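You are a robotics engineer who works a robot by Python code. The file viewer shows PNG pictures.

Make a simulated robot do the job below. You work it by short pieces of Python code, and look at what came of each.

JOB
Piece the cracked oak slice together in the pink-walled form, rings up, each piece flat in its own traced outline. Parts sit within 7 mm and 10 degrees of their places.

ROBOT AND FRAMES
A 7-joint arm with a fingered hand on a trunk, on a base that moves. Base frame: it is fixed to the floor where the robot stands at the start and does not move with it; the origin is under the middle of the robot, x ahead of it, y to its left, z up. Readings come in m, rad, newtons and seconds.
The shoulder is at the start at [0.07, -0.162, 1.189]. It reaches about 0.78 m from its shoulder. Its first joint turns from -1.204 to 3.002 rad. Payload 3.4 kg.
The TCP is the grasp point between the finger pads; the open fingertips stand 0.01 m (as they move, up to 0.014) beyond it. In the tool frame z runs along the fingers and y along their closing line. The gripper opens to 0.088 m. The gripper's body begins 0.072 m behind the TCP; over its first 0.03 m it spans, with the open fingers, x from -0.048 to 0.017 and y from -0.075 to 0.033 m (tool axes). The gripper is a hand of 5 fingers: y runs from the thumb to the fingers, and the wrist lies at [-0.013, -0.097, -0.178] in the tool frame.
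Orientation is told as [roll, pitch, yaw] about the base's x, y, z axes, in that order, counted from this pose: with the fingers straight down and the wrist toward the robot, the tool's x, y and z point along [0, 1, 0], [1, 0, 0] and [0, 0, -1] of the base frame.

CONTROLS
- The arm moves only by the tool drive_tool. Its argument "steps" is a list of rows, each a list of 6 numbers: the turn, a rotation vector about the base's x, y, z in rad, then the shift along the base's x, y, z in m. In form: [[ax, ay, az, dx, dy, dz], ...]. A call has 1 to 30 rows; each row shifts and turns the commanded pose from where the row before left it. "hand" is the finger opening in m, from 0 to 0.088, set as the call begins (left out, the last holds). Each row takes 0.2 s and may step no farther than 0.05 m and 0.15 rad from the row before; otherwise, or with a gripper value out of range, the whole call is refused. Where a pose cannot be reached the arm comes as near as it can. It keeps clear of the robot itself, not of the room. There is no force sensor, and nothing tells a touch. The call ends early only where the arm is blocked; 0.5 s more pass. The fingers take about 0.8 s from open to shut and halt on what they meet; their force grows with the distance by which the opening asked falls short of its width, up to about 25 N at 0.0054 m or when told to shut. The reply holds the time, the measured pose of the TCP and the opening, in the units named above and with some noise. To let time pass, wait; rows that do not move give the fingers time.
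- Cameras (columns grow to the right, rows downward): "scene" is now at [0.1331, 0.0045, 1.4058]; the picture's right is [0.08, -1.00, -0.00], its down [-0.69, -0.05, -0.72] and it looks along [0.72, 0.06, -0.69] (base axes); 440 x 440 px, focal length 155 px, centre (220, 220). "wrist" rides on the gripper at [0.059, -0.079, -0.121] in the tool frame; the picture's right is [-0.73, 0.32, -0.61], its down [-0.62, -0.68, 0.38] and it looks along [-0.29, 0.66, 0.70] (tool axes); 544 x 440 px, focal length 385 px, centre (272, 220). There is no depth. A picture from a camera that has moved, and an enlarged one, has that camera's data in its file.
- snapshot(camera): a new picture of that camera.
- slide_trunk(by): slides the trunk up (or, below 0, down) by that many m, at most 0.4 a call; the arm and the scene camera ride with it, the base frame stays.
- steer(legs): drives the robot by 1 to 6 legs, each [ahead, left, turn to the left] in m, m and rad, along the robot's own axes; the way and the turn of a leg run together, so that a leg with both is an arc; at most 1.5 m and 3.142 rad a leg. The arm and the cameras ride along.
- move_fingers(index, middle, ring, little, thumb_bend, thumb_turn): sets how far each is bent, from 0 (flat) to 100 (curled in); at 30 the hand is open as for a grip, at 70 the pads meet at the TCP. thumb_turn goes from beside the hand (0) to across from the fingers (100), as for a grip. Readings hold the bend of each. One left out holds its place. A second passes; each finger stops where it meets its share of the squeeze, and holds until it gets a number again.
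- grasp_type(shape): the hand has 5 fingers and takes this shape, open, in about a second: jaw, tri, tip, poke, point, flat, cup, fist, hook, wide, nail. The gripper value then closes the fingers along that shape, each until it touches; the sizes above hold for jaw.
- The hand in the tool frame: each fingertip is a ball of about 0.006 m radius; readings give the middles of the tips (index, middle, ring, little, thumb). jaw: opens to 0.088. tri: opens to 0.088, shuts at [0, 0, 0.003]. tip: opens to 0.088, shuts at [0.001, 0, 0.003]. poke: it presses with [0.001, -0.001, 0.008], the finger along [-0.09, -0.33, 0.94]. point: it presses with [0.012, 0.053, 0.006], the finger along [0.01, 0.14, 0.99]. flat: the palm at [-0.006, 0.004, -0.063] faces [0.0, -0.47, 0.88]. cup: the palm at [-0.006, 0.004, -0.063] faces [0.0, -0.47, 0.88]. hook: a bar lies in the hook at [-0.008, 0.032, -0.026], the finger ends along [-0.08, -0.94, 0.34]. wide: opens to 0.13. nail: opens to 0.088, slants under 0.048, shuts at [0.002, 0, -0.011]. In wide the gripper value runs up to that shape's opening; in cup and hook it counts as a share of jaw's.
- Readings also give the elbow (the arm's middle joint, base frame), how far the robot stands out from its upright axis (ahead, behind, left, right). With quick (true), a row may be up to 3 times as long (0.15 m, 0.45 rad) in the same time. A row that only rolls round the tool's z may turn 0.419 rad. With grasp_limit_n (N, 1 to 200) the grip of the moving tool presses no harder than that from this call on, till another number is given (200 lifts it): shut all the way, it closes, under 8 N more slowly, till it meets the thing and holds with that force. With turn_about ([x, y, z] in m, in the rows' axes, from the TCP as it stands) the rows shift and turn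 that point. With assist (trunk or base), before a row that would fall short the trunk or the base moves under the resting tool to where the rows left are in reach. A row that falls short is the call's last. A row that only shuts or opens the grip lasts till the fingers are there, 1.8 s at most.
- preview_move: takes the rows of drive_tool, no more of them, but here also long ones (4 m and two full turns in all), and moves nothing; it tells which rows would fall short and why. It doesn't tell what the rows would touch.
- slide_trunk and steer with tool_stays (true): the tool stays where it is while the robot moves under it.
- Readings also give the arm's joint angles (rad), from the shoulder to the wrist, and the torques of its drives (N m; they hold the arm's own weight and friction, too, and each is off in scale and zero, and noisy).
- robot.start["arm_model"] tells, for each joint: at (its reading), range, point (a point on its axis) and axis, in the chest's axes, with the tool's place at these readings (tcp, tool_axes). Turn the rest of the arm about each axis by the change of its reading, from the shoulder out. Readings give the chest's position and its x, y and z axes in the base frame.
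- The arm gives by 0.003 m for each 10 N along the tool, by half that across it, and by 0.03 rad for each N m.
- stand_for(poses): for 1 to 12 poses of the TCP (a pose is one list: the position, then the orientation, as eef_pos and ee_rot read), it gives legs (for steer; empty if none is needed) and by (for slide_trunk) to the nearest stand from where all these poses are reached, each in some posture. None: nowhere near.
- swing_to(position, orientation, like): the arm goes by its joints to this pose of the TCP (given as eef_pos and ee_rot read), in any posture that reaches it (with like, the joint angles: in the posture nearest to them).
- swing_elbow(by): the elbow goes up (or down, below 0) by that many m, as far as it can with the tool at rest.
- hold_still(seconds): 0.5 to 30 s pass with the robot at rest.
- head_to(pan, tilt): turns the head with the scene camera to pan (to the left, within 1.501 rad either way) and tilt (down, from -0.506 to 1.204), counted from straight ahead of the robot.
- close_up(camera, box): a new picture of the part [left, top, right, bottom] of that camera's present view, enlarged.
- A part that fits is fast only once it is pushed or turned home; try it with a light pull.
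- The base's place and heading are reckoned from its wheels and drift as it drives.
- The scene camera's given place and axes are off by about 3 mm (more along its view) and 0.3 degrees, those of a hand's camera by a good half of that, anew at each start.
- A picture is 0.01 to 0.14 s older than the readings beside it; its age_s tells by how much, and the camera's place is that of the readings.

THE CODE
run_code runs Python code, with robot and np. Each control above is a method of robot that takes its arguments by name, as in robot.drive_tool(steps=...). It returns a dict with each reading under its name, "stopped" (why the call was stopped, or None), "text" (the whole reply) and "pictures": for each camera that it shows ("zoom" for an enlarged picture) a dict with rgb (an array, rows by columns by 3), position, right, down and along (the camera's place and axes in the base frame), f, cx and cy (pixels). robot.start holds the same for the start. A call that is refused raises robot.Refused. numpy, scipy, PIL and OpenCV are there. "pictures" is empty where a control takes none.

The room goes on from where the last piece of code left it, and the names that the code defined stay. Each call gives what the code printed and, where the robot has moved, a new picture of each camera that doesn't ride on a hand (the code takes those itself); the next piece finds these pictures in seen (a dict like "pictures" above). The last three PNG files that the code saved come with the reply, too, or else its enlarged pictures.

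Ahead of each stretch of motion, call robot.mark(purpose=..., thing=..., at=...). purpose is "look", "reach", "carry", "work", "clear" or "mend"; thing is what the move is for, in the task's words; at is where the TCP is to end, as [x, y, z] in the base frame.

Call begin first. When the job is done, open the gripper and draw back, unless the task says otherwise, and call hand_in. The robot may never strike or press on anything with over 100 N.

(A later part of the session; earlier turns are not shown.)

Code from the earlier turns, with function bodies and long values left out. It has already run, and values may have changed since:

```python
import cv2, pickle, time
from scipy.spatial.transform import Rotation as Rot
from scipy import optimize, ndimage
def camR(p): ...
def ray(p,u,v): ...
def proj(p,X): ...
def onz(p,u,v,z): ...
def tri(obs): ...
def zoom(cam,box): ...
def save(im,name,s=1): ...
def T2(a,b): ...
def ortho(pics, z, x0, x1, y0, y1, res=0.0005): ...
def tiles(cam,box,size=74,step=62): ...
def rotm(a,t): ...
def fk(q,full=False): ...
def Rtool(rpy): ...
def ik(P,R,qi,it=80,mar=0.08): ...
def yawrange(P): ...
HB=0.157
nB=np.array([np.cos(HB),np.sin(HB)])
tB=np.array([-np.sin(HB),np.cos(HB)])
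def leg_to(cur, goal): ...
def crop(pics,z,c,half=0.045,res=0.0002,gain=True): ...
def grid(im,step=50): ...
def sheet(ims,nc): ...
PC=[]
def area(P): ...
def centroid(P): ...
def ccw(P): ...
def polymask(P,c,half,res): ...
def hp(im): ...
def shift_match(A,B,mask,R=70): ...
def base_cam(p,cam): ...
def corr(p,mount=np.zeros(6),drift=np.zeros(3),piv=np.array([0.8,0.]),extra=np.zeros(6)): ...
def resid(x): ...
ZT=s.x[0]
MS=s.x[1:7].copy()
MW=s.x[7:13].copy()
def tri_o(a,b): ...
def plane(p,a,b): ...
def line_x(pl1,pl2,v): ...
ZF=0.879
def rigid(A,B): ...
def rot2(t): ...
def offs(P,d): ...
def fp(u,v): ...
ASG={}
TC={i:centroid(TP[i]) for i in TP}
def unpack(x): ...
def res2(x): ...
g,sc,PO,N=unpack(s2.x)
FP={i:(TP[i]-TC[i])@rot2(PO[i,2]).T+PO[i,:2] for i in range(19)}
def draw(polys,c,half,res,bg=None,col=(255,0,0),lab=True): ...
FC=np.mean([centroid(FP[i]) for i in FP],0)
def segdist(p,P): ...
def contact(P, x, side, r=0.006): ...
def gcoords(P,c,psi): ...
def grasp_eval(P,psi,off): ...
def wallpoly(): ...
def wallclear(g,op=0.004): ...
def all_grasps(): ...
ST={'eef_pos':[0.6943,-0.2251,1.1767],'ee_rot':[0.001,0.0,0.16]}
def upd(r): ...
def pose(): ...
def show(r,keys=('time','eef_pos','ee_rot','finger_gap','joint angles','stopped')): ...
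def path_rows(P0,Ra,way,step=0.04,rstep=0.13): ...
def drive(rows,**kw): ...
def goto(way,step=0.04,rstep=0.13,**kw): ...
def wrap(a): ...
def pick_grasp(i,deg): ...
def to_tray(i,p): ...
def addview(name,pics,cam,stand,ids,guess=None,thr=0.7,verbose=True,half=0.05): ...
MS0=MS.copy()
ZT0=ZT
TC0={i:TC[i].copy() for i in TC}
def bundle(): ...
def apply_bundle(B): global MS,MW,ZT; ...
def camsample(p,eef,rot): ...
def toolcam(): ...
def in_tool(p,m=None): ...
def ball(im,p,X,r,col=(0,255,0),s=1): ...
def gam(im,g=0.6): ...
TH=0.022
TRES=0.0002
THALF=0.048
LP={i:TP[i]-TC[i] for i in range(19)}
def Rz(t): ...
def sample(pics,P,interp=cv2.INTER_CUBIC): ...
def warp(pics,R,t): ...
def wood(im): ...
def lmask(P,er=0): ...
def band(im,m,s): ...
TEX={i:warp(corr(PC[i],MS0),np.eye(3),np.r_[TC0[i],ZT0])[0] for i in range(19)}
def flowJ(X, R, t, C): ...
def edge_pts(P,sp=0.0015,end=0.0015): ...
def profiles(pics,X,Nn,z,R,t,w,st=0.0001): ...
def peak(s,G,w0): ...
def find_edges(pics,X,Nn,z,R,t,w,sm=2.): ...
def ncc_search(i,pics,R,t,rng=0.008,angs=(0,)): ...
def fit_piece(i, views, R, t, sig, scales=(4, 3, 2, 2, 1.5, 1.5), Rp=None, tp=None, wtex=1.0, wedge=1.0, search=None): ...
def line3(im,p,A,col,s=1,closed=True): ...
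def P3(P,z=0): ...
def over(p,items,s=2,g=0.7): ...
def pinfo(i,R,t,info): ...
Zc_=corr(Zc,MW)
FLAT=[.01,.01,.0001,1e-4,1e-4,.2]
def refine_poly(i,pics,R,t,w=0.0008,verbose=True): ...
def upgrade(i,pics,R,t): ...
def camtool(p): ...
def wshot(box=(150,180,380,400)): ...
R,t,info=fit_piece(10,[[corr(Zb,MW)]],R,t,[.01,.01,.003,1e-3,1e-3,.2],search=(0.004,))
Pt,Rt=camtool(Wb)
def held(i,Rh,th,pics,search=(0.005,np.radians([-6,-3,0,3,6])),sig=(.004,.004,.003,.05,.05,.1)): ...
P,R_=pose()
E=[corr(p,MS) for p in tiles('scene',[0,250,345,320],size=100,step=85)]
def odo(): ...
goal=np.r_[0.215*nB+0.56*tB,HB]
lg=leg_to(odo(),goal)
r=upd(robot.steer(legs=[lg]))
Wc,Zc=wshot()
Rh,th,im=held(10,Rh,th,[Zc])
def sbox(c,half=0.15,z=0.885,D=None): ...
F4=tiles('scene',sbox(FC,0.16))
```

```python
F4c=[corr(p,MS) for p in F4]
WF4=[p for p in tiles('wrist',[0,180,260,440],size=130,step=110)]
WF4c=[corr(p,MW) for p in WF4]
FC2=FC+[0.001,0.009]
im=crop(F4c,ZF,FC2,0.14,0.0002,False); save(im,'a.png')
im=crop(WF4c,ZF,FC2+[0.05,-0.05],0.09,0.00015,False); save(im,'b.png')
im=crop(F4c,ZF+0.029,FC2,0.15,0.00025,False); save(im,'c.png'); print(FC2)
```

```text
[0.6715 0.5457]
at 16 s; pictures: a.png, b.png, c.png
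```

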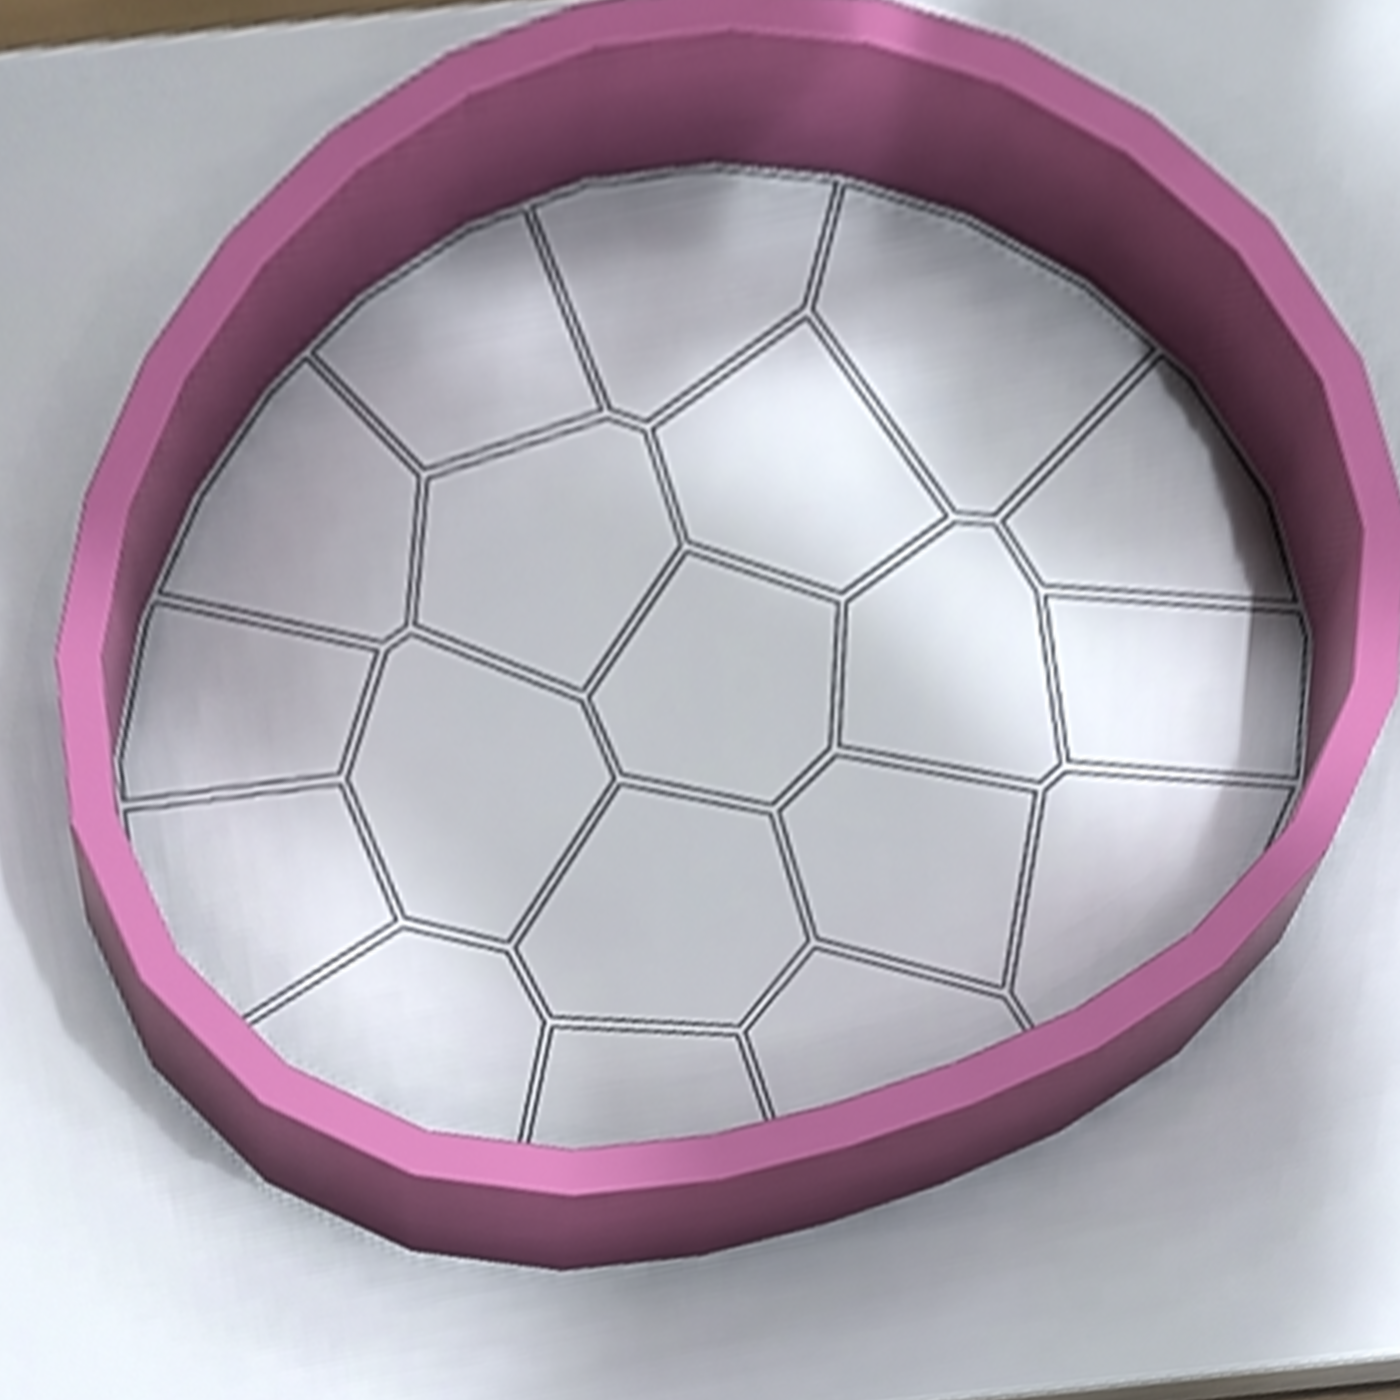

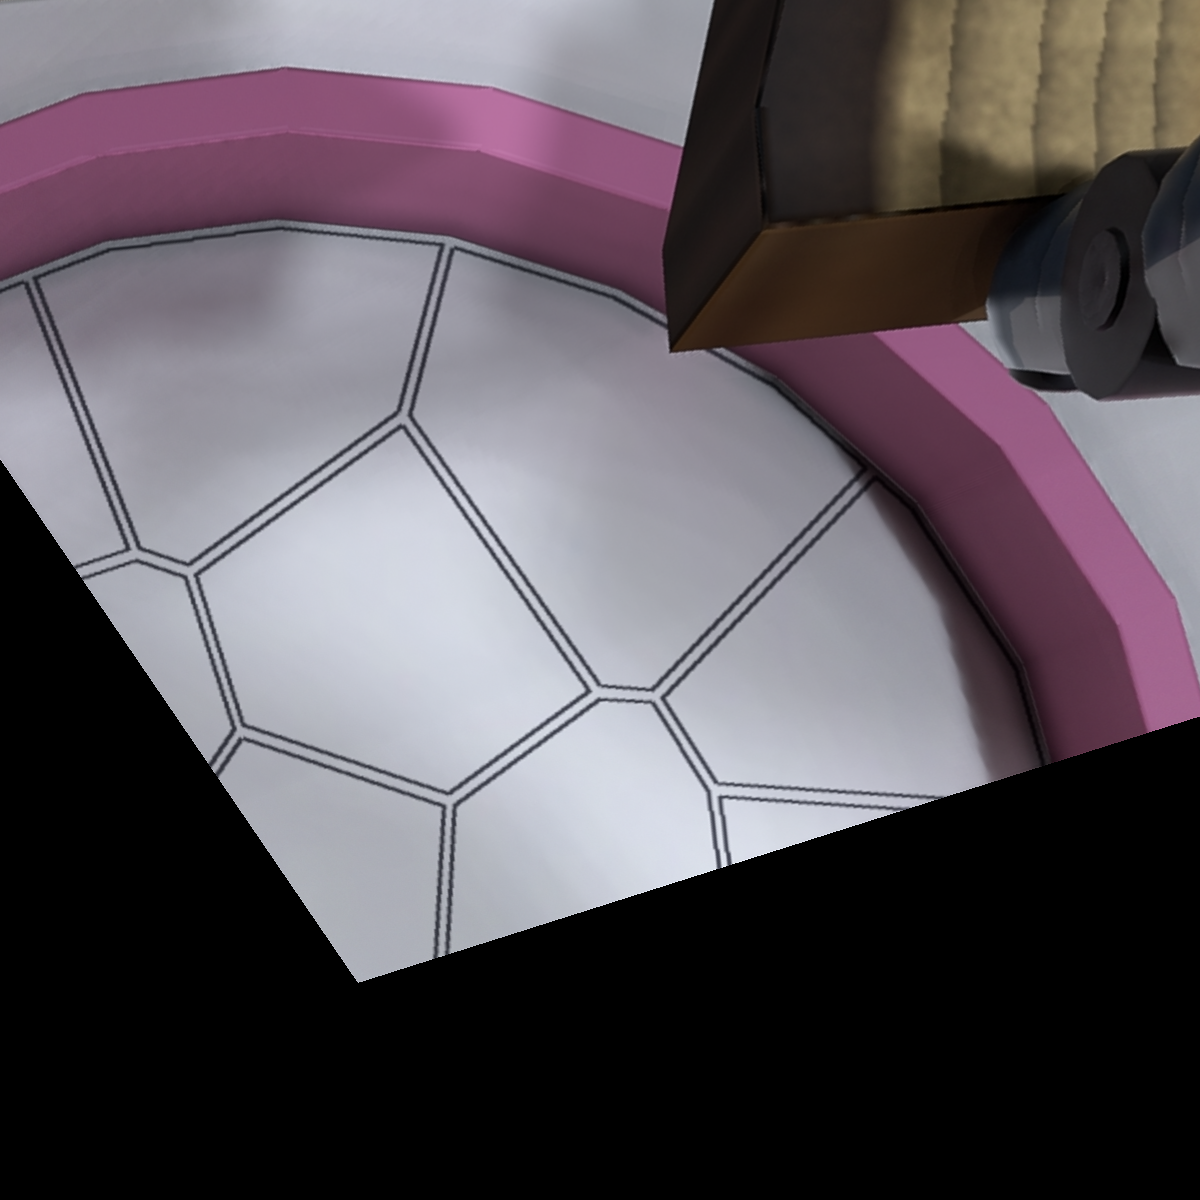

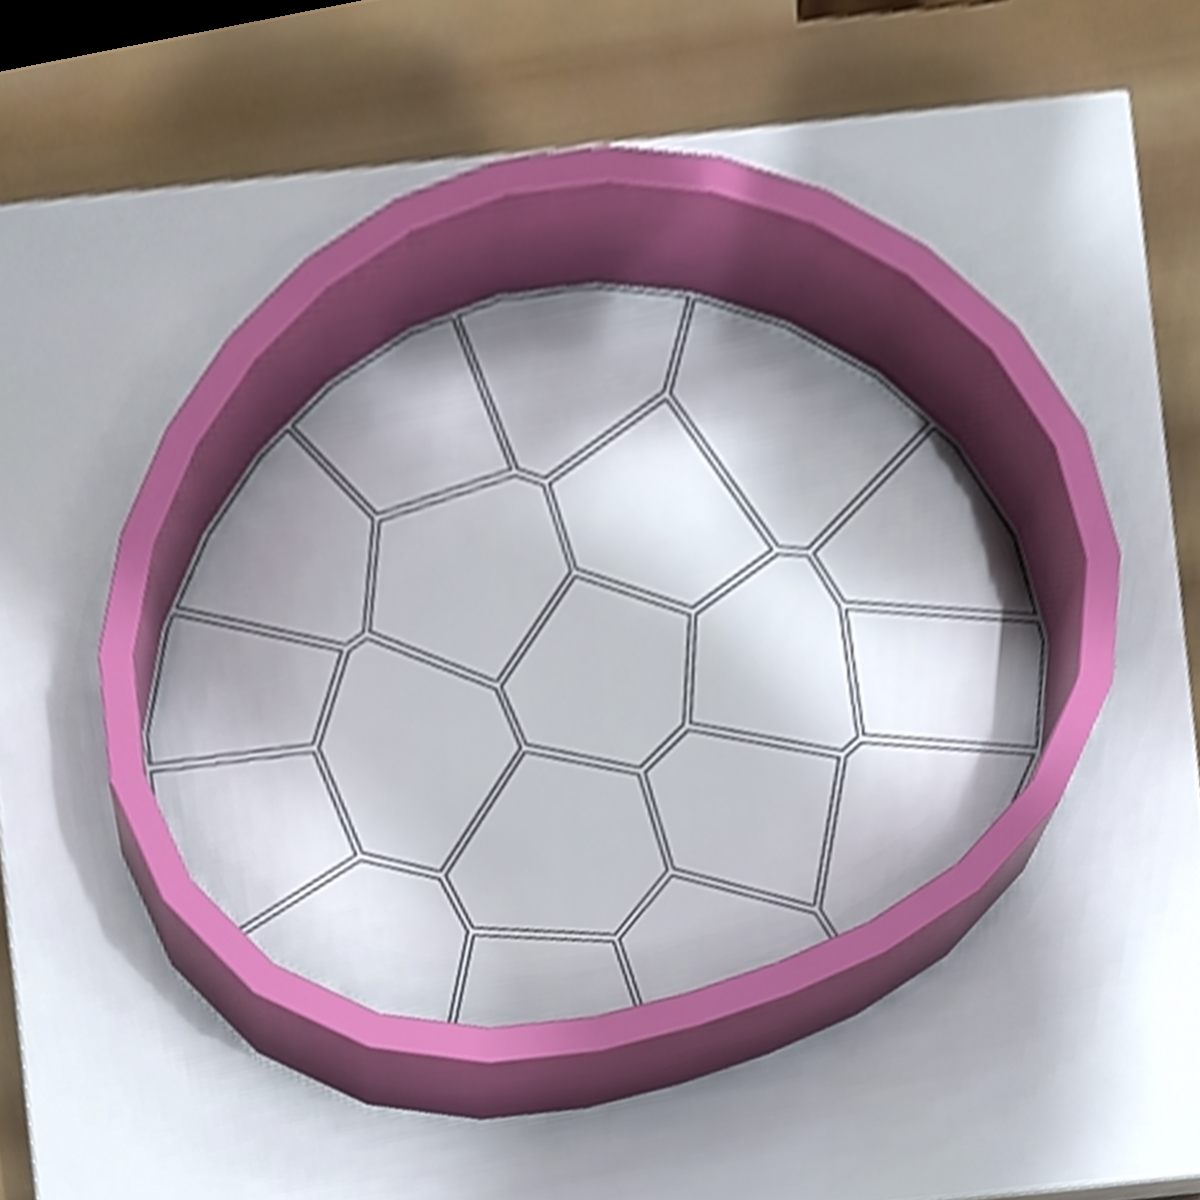

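```python
nd=dict(a=(527,205),b=(838,180),c=(1160,350),h=(1302,603),i=(1300,783),j=(1060,1070),k=(792,1185),l=(508,1215),g=(205,1045),f=(122,807),e=(157,597),d=(307,353),n1=(607,412),n2=(650,425),n3=(808,314),n4=(952,517),n5=(999,520),n6=(1042,592),n7=(1064,768),n8=(1039,789),n9=(424,474),n10=(411,630),n11=(382,648),n12=(342,779),n13=(400,922),n14=(512,946),n15=(549,1023),n16=(741,1030),n17=(813,942),n18=(774,810),n19=(835,750),n20=(842,601),n21=(685,544),n22=(585,697),n23=(618,778),n24=(1008,991))
# form frame: origin FC2 on the floor of the form, axes as the odometry frame of this stand
NN={k:np.array([0.14-v[1]*.0002,0.14-v[0]*.0002]) for k,v in nd.items()}
EDG={}
for i in range(19):
    nm=ASG[i][0]
    for a,b in zip(nm,nm[1:]+nm[:1]):
        if len(a)==1 and len(b)==1: continue
        EDG.setdefault(tuple(sorted((a,b))),[]).append(i)
print(len(EDG),set(map(len,EDG.values())))
def seg_pts(a,b,sp,end):
    L=np.linalg.norm(b-a);u=(b-a)/L; s=np.arange(end+((L-2*end)%sp)/2,L-end+1e-9,sp)
    return a+np.outer(s,u),np.tile([u[1],-u[0]],(len(s),1)),s/L
def find_dbl(pics,X,Nn,R,t,w):
    s,pr,ok=profiles(pics,X,Nn,0,R,t,w+0.0022); I=ndimage.gaussian_filter1d(np.log(pr.sum(2)+20),1.5,axis=1); n=len(s)
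    c=lambda o:I[:,20+o:n-20+o]
    G=np.minimum((c(0)+c(-20))/2-c(-10),(c(0)+c(20))/2-c(10))*0.5+((c(0)+c(-20))/2-c(-10)+(c(0)+c(20))/2-c(10))*0.25
    G2=((c(0)+c(-20))/2-c(-10)+(c(0)+c(20))/2-c(10))*0.5
    d,g,k=peak(s[20:n-20],G,w*0.8); r=np.arange(len(k))
    a,b,cc=G2[r,k-1],G2[r,k],G2[r,k+1]; d=s[20:n-20][k]+np.clip(0.5*(a-cc)/np.minimum(a-2*b+cc,-1e-9),-3,3)*0.0001
    col=pr[r,k+20]; white=(np.abs(np.log((col[:,0]+5)/(col[:,1]+5)))<0.16)&(np.abs(np.log((col[:,2]+5)/(col[:,1]+5)))<0.22)
    return d,g*ok*white
Rf,tf=np.eye(3),np.r_[FC2,ZF]
ks=list(NN); ix={k:j for j,k in enumerate(ks)}
for it in range(4):
    H=np.eye(2*len(ks))/0.003**2; b=np.zeros(2*len(ks)); al=[]
    for (k1,k2) in EDG:
        X,Nn,s=seg_pts(NN[k1],NN[k2],0.0007,0.002); d,g=find_dbl(F4c,X,Nn,Rf,tf,0.0012)
        w=(g>0.06)/(1+(d/0.0004)**2)/0.0001**2; J=np.zeros((len(s),2*len(ks))); J[:,2*ix[k1]:2*ix[k1]+2]=Nn*(1-s)[:,None]; J[:,2*ix[k2]:2*ix[k2]+2]=Nn*s[:,None]
        H+=(J*w[:,None]).T@J; b+=(J*w[:,None]).T@d; al+=list(d[g>0.06])
    dp=np.linalg.solve(H,b)
    for k in ks: NN[k]=NN[k]+dp[2*ix[k]:2*ix[k]+2]
    print(len(al),np.std(al)*1e3,np.abs(dp).max())
wo=[(605,146),(720,156),(828,192),(932,248),(1018,328),(1087,432),(1121,555),(1110,690),(1056,805),(985,885),(885,953),(787,997),(690,1030),(595,1053),(486,1062),(366,1044),(257,994),(168,905),(111,780),(98,655),(120,535),(165,430),(228,340),(305,262),(393,203),(497,162)]
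WO=ccw(np.array([[0.15-v*.00025,0.15-u*.00025] for u,v in wo]))
def fit_polygon(P,pics,z,R,t,w=0.0012,its=5,sel=None):
    P=P.copy(); n=len(P)
    for it in range(its):
        H=np.eye(2*n)/0.0015**2; b=np.zeros(2*n); al=[]
        for k in range(n):
            k2=(k+1)%n; X,Nn,s=seg_pts(P[k],P[k2],0.0007,0.001); d,g,_=find_edges(pics,X,Nn,z,R,t,w,4.)
            ww=(g>0.008)/(1+(d/0.0005)**2)/0.0002**2; J=np.zeros((len(s),2*n)); J[:,2*k:2*k+2]=Nn*(1-s)[:,None]; J[:,2*k2:2*k2+2]=Nn*s[:,None]
            H+=(J*ww[:,None]).T@J; b+=(J*ww[:,None]).T@d; al+=list(d[g>0.008])
        P+=np.linalg.solve(H,b).reshape(-1,2)
    print('poly',len(al),np.std(al)*1e3); return P
HW=0.029
WO=fit_polygon(WO,F4c,HW,Rf,tf,0.002); WO=fit_polygon(WO,F4c,HW,Rf,tf)
WI=fit_polygon(offs(WO,-0.0085),F4c,HW,Rf,tf)
print(np.round(np.linalg.norm(WO-WI,axis=1)*1e3,1)); print(np.round(np.degrees(np.arctan2(*WI.T[::-1])),1))
bg=crop(F4c,ZF+HW,FC2,0.15,0.00025,False); save(draw({0:WO,1:WI},[0,0],0.15,0.00025,bg,(0,255,0),False),'a.png')
bg=crop(F4c,ZF,FC2,0.14,0.0002,False); save(draw({0:WI,**{j+1:np.array([NN[a],NN[b]]) for j,(a,b) in enumerate(EDG)}},[0,0],0.14,0.0002,bg,(0,255,0),False),'b.png')
```

```text
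42 {2}
1617 0.22995683736670183 0.0008144663832202716
1615 0.022242061473172287 2.1703548442861257e-05
1615 0.0218423431875158 5.925825970744402e-07
1615 0.021841977965350957 1.560439694693527e-07
poly 1026 0.17175264825757874
poly 1023 0.11593488966128979
poly 945 0.11585588738512784
[ 9.1  9.   9.   8.8  8.8  8.8  9.2 10.   8.7  8.9  8.9  9.   8.9  8.7  8.7  8.7  8.6  9.2  8.7  8.5  8.6  8.6  8.7  8.9  9.1  9. ]
[  13.    27.    41.1   55.1   69.    82.8   97.3  112.7  124.1  138.   151.8  165.3  178.9 -167.4 -153.7 -140.  -126.4 -112.5  -98.8  -85.   -71.2  -57.3
  -43.5  -29.4  -15.5   -1.1]
at 16 s; pictures: a.png, b.png
```

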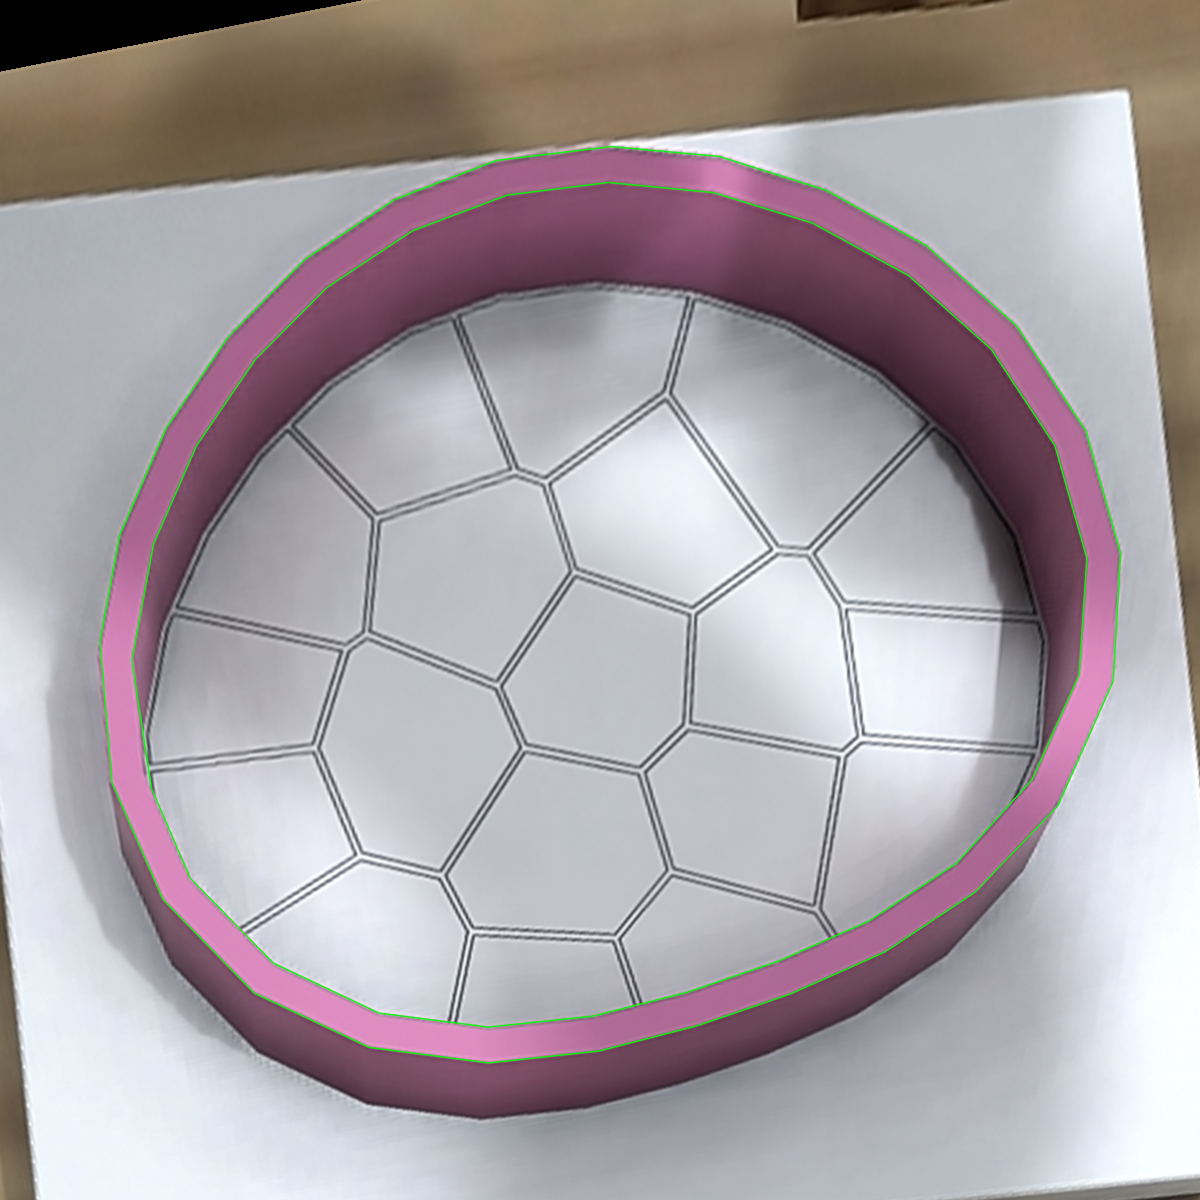

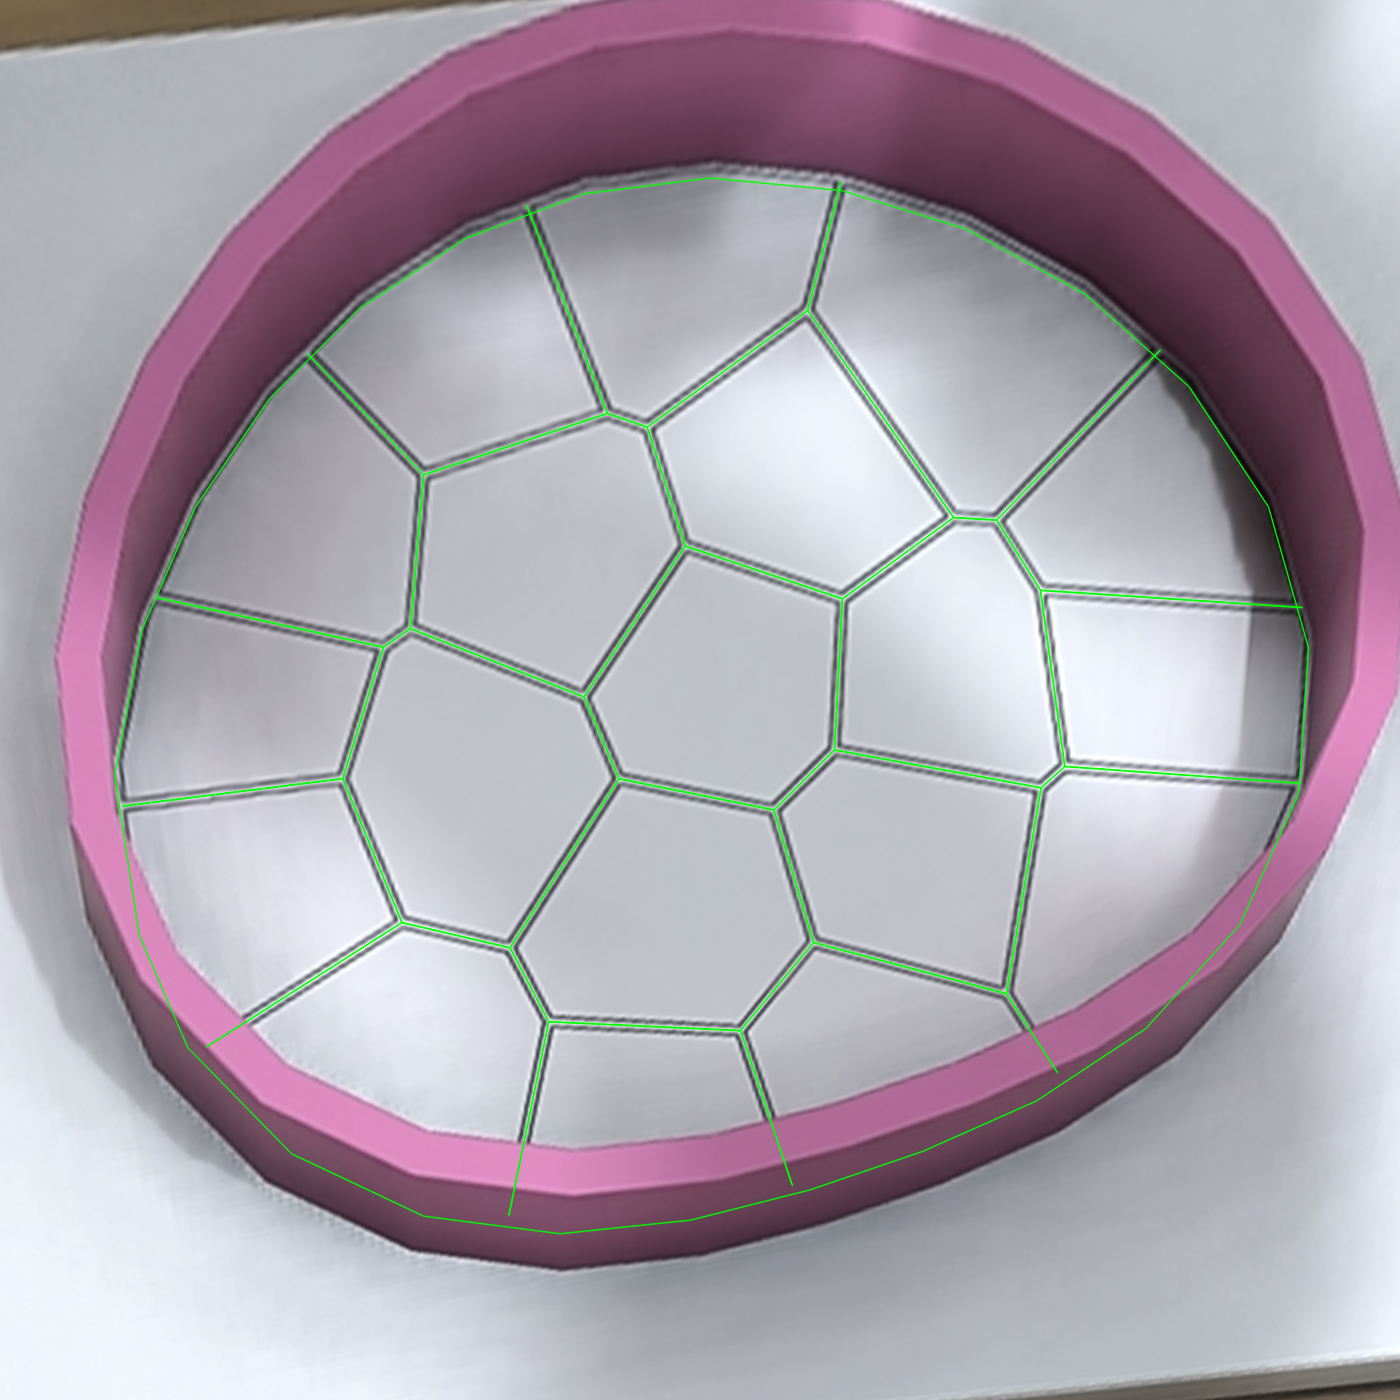

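```python
Cs=F4c[0]['position']-tf
def reh(P,h0,h1): return Cs[:2]+(P-Cs[:2])*(Cs[2]-h1)/(Cs[2]-h0)
k=7; WO[k]=np.array([0.15-784*.00025,0.15-110*.00025]); WO[7]=WO[7]
print(np.round(np.degrees(np.arctan2(*WO.T[::-1])),1))
for h in(0.0255,0.026,0.0265):
    Pi=reh(WI,HW,h);Po=reh(WO,HW,h)
    X,Nn,K=edge_pts(Po,0.001); m=Nn[:,0]<-0.7; d,g,_=find_edges(F4c,X[m],Nn[m],0,Rf,tf,0.001,4.); print(h,'near outer bottom',np.median(d)*1e3)
    X,Nn,K=edge_pts(Pi,0.001); m=Nn[:,0]>0.7; s,pr,ok=profiles(F4c,X[m],Nn[m],0,Rf,tf,0.003); q=pr.mean(0); pk=np.log(q[:,0]/q[:,1]); print('  far inner bottom',s[np.argmax(np.gradient(ndimage.gaussian_filter1d(pk,2)))]*1e3,'line',s[:28][np.argmin(q[:28].sum(1))]*1e3)
```

```text
[  13.3   27.1   40.9   54.7   68.4   82.3   94.7  110.6  124.3  138.6  152.6  166.4  179.8 -167.1 -154.2 -141.  -127.9 -114.2  -98.9  -84.8  -70.7  -56.6
  -42.6  -28.8  -15.    -1.4]
0.0255 near outer bottom 0.40054684751667186
  far inner bottom -0.20000000000000487 line -0.3000000000000047
0.026 near outer bottom 0.15119804143905732
  far inner bottom 0.29999999999999427 line -1.6000000000000025
0.0265 near outer bottom -0.10283670257776895
  far inner bottom 0.6999999999999936 line -1.200000000000003
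at 16 s; pictures: none, as the robot has not moved
```

```python
WO=reh(WO,HW,0.026); WI=reh(WI,HW,0.026); HW=0.026
def radial(P,a):
    d=np.array([np.cos(a),np.sin(a)]); best=None
    for p,q in zip(P,np.roll(P,-1,0)):
        M=np.c_[d,p-q]
        if abs(np.linalg.det(M))<1e-12: continue
        r_,s_=np.linalg.solve(M,p)
        if r_>0 and -1e-9<=s_<=1+1e-9: return d*r_
angs=np.degrees(np.arctan2(*WI.T[::-1])); angs[7]=110.3; angs[6]=96.6
WI=np.array([radial(WI,np.radians(a)) for a in angs]); WI=fit_polygon(WI,F4c,HW,Rf,tf,0.0008)
WO=fit_polygon(offs(WI,0.0088),F4c,HW,Rf,tf,0.0008); print(np.round(np.linalg.norm(WO-WI,axis=1)*1e3,1))
DX=[];DN=[]
def dbl_samples():
    X=[];Nn=[]
    for (k1,k2) in EDG:
        a,b,_=seg_pts(NN[k1],NN[k2],0.001,0.0025); X.append(a);Nn.append(b)
    return np.vstack(X),np.vstack(Nn)
DX,DN=dbl_samples()
def fit_form(pics,R,t,sig,ws=(0.003,0.002,0.001,0.0007),Rp=None,tp=None,wall=True):
    Rp=R.copy() if Rp is None else Rp; tp=t.copy() if tp is None else tp; C=pics[0]['position']
    for w in ws:
        H=np.diag(1/np.array(sig,float)**2); b=H@np.r_[R.T@(tp-t),Rot.from_matrix(R.T@Rp).as_rotvec()]
        d,g=find_dbl(pics,DX,DN,R,t,w); J=np.einsum('nk,nkp->np',DN,flowJ(P3(DX),R,t,C)); dp=np.zeros(6)
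        for _ in range(5):
            e=d-J@dp; ww=(g>0.07)/(1+(e/(w*0.3))**2)**2/0.0002**2
            H2=H+(J*ww[:,None]).T@J; dp=np.linalg.solve(H2,b+(J*ww[:,None]).T@d)
        t=t+R@dp[:3]; R=R@Rot.from_rotvec(dp[3:]).as_matrix()
    gd=ww>0.3/0.0002**2
    return R,t,dict(n=int(gd.sum()),rms=round(float(np.std(e[gd])*1e3),3) if gd.any() else None,sd=np.round(np.sqrt(np.diag(np.linalg.inv(H2)))*[1e3,1e3,1e3,57,57,57],2),H=H2)
R,t,info=fit_form(WF4c,Rf,tf,[.005,.005,.005,.01,.01,.01]); pinfo('form',R,t-tf,info)
X,Nn,K=edge_pts(WI,0.001); m=(Nn[:,0]>0.9); s,pr,ok=profiles(WF4c,X[m],Nn[m],0,R,t,0.003); gd=ok&(pr[:,0,1]>0.9*pr[:,0,0])&(pr[:,0,1]>90); q=pr[gd].mean(0); print(gd.sum()); print(np.c_[s*1e3,q][8:40:2].round(1))
def clip(P,a,n):  # keep (x-a).n<=0
    out=[]
    for p,q in zip(P,np.roll(P,-1,0)):
        dp,dq=(p-a)@n,(q-a)@n
        if dp<=0: out.append(p)
        if dp*dq<0: out.append(p+(q-p)*dp/(dp-dq))
    return np.array(out)
def cellpolys(gap=0.002,wg=0.001):
    out={}
    for i in range(19):
        nm=ASG[i][0]; P=offs(WI,-wg)
        for a,b in zip(nm,nm[1:]+nm[:1]):
            if len(a)==1 and len(b)==1: continue
            e=NN[b]-NN[a]; n=np.array([e[1],-e[0]])/np.linalg.norm(e); P=clip(P,NN[a]-n*gap/2,n)
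        keep=np.linalg.norm(P-np.roll(P,1,0),axis=1)>0.0005
        out[i]=P[keep]
    return out
CELL=cellpolys()
# lay each cell over its piece, then look how far the real edges lie from it
FIT={}
for i in range(19):
    Q=CELL[i]; cq=centroid(Q); L0=(Q-cq)@rot2(PO[i,2]); old=LP[i]; LP[i]=L0
    pic=[corr(PC[i],MS0)]
    R,t,info=fit_piece(i,[pic],np.eye(3),np.r_[TC0[i],ZT0],FLAT,wtex=0,scales=(5,4,3,2,2))
    X,Nn,K=edge_pts(L0,0.0007); d,g,iw=find_edges(pic,X,Nn,0,R,t,0.001,3.); m=(g>0.02)&iw
    print(i,np.round((t[:2]-TC0[i])*1e3,2),np.round(Rot.from_matrix(R).as_euler('xyz',degrees=True)[2],2),'mean',np.round(np.mean(d[m])*1e3,2),[round(float(np.median(d[m&(K==k)])*1e3),2) for k in range(len(L0)) if (m&(K==k)).sum()>3])
    FIT[i]=(R,t,L0); LP[i]=old
```

```text
poly 950 0.10526047871799923
poly 1033 0.09564414031251015
[9.1 9.1 9.  8.9 8.8 8.8 9.1 9.8 8.7 8.9 9.  9.  8.9 8.8 8.8 8.8 8.7 8.9 8.7 8.6 8.6 8.7 8.8 8.9 9.2 9.1]
form [-0.44  1.04  0.08] [ 0.   -0.04 -0.02] {'n': 335, 'rms': 0.013, 'sd': array([0.04, 0.04, 0.29, 0.18, 0.23, 0.03])}
91
[[ -2.2 120.5 120.8 129.9]
 [ -2.  114.3 114.9 123.6]
 [ -1.8  91.3  92.1 100.3]
 [ -1.6  57.9  58.8  66.6]
 [ -1.4  47.3  48.3  55.9]
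 [ -1.2  74.8  76.2  83.9]
 [ -1.  105.8 107.5 115.6]
 [ -0.8 115.8 118.  126.2]
 [ -0.6 116.7 118.8 127.1]
 [ -0.4 118.2 118.8 127.1]
 [ -0.2 101.9  98.  106.9]
 [ -0.   69.4  57.2  68.3]
 [  0.2  64.3  43.2  57.6]
 [  0.4  73.6  46.2  63.5]
 [  0.6  77.8  47.6  66.3]
 [  0.8  80.4  49.1  68.3]]
0 [-0.25  0.3 ] -1.85 mean 0.03 [-0.04, 0.29, 0.07, 0.02, -0.05, -0.03, 0.14]
1 [ 0.59 -0.1 ] -0.75 mean 0.14 [0.23, -0.01, -0.03, 0.2]
2 [0.13 0.43] -0.0 mean 0.19 [0.13, 0.19, 0.08, 0.09, 0.33]
3 [-0.22  0.33] -0.52 mean -0.11 [-0.02, -0.63, -0.44, 0.17]
4 [-0.19  0.66] 0.28 mean 0.05 [0.07, 0.08, 0.02, 0.13]
5 [-0.6 -0.3] -0.25 mean -0.08 [-0.24, -0.29, 0.05, -0.04, 0.03, -0.0]
6 [-0.04  0.13] -0.04 mean -0.11 [-0.06, -0.14, -0.33, -0.16, -0.09, -0.04]
7 [0.81 0.38] -1.28 mean 0.02 [0.07, -0.11, 0.09]
8 [-0.06  0.16] -0.54 mean 0.02 [0.05, -0.01, 0.04, -0.01, -0.14, 0.02, -0.05]
9 [-0.17  0.22] -0.1 mean 0.05 [0.1, 0.01, -0.0, 0.06]
10 [0.46 0.08] 0.05 mean 0.0 [-0.0, 0.02, 0.01]
11 [-0.22  0.2 ] -1.32 mean -0.0 [-0.04, 0.05, -0.0]
12 [1.22 0.08] -0.93 mean 0.0 [0.01, 0.15, 0.01]
13 [0.25 0.2 ] -0.58 mean -0.06 [0.01, -0.0, -0.03, 0.01, -0.31, -0.09]
14 [0.2  0.26] -0.67 mean -0.04 [-0.06, -0.1, -0.02, 0.01, -0.04, 0.03]
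15 [0.19 0.38] -0.94 mean 0.02 [0.0, -0.03, 0.04]
16 [0.5  0.09] 0.03 mean -0.02 [-0.01, -0.06, -0.01]
17 [-0.02  0.15] -0.1 mean -0.03 [-0.06, -0.07, 0.01, -0.05, -0.15]
18 [0.54 0.21] 0.22 mean -0.01 [-0.03, -0.01, -0.02, 0.03]
at 16 s; pictures: none, as the robot has not moved
```

```python
CELL=cellpolys(0.002,0.0015); CC={i:centroid(CELL[i]) for i in CELL}
oldTEX10=TEX[10].copy(); oldLP=dict(LP); TRAY={}
for i in range(19):
    LP[i]=(CELL[i]-CC[i])@rot2(PO[i,2]); pic=[corr(PC[i],MS0)]
    if i==10: TEX[10]=warp(pic,np.eye(3),np.r_[TC0[i],ZT0])[0]
    R,t,info=fit_piece(i,[pic],np.eye(3),np.r_[TC0[i],ZT0],FLAT,wtex=0,scales=(5,4,3,2,2,1.5))
    Rn=R@Rz(-PO[i,2]); LP[i]=CELL[i]-CC[i]; TEX[i]=warp(pic,Rn,t)[0]
    TRAY[i]=(Rn,t-np.r_[TC0[i],ZT0]+np.r_[TC[i],ZT])
    if i==10: conv=(Rn,t-np.r_[TC0[i],ZT0])
R,t,info=fit_piece(10,[[Zc_]],*TRAY[10],FLAT,search=(0.004,)); R,t,info=fit_piece(10,[[Zc_]],R,t,FLAT,wtex=0,scales=(2,1.5,1.5)); pinfo(10,R,t,info); TEX[10]=warp([Zc_],R,t)[0]
ims=[]
for i in range(19):
    m=draw({i:LP[i]},[0,0],THALF,TRES,gam(np.clip(TEX[i]*255/np.percentile(TEX[i],99.5),0,255),0.7),(0,255,0),False); cv2.putText(m,str(i),(5,30),0,1,(255,255,0),2); ims.append(m[40:440,40:440] if 0 else cv2.resize(m,(320,320),interpolation=cv2.INTER_AREA))
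save(sheet(ims,5),'a.png')
th=th+Rh@conv[1]; Rh=Rh@conv[0]
Rh,th,im=held(10,Rh,th,[Zc]); save(im,'b.png')
FP=CELL; WALL=WI; all_grasps()
```

```text
10 [ 850.67 -348.03  887.61] [  0.     0.   -43.93] {'ncc': [], 'vis': [], 'edge': [(64, -0.06)], 'sd': array([0.06, 0.07, 0.1 , 0.01, 0.01, 0.22])}
held 10 t [ 4.12 -1.88 -1.37] tilt [-0.19  0.84] turn 85.6 {'ncc': [0.91], 'vis': [np.float64(0.76)], 'edge': [(43, 0.0)], 'sd': array([0.24, 0.2 , 0.39, 0.36, 0.27, 0.14])}
at 16 s; pictures: a.png, b.png
```

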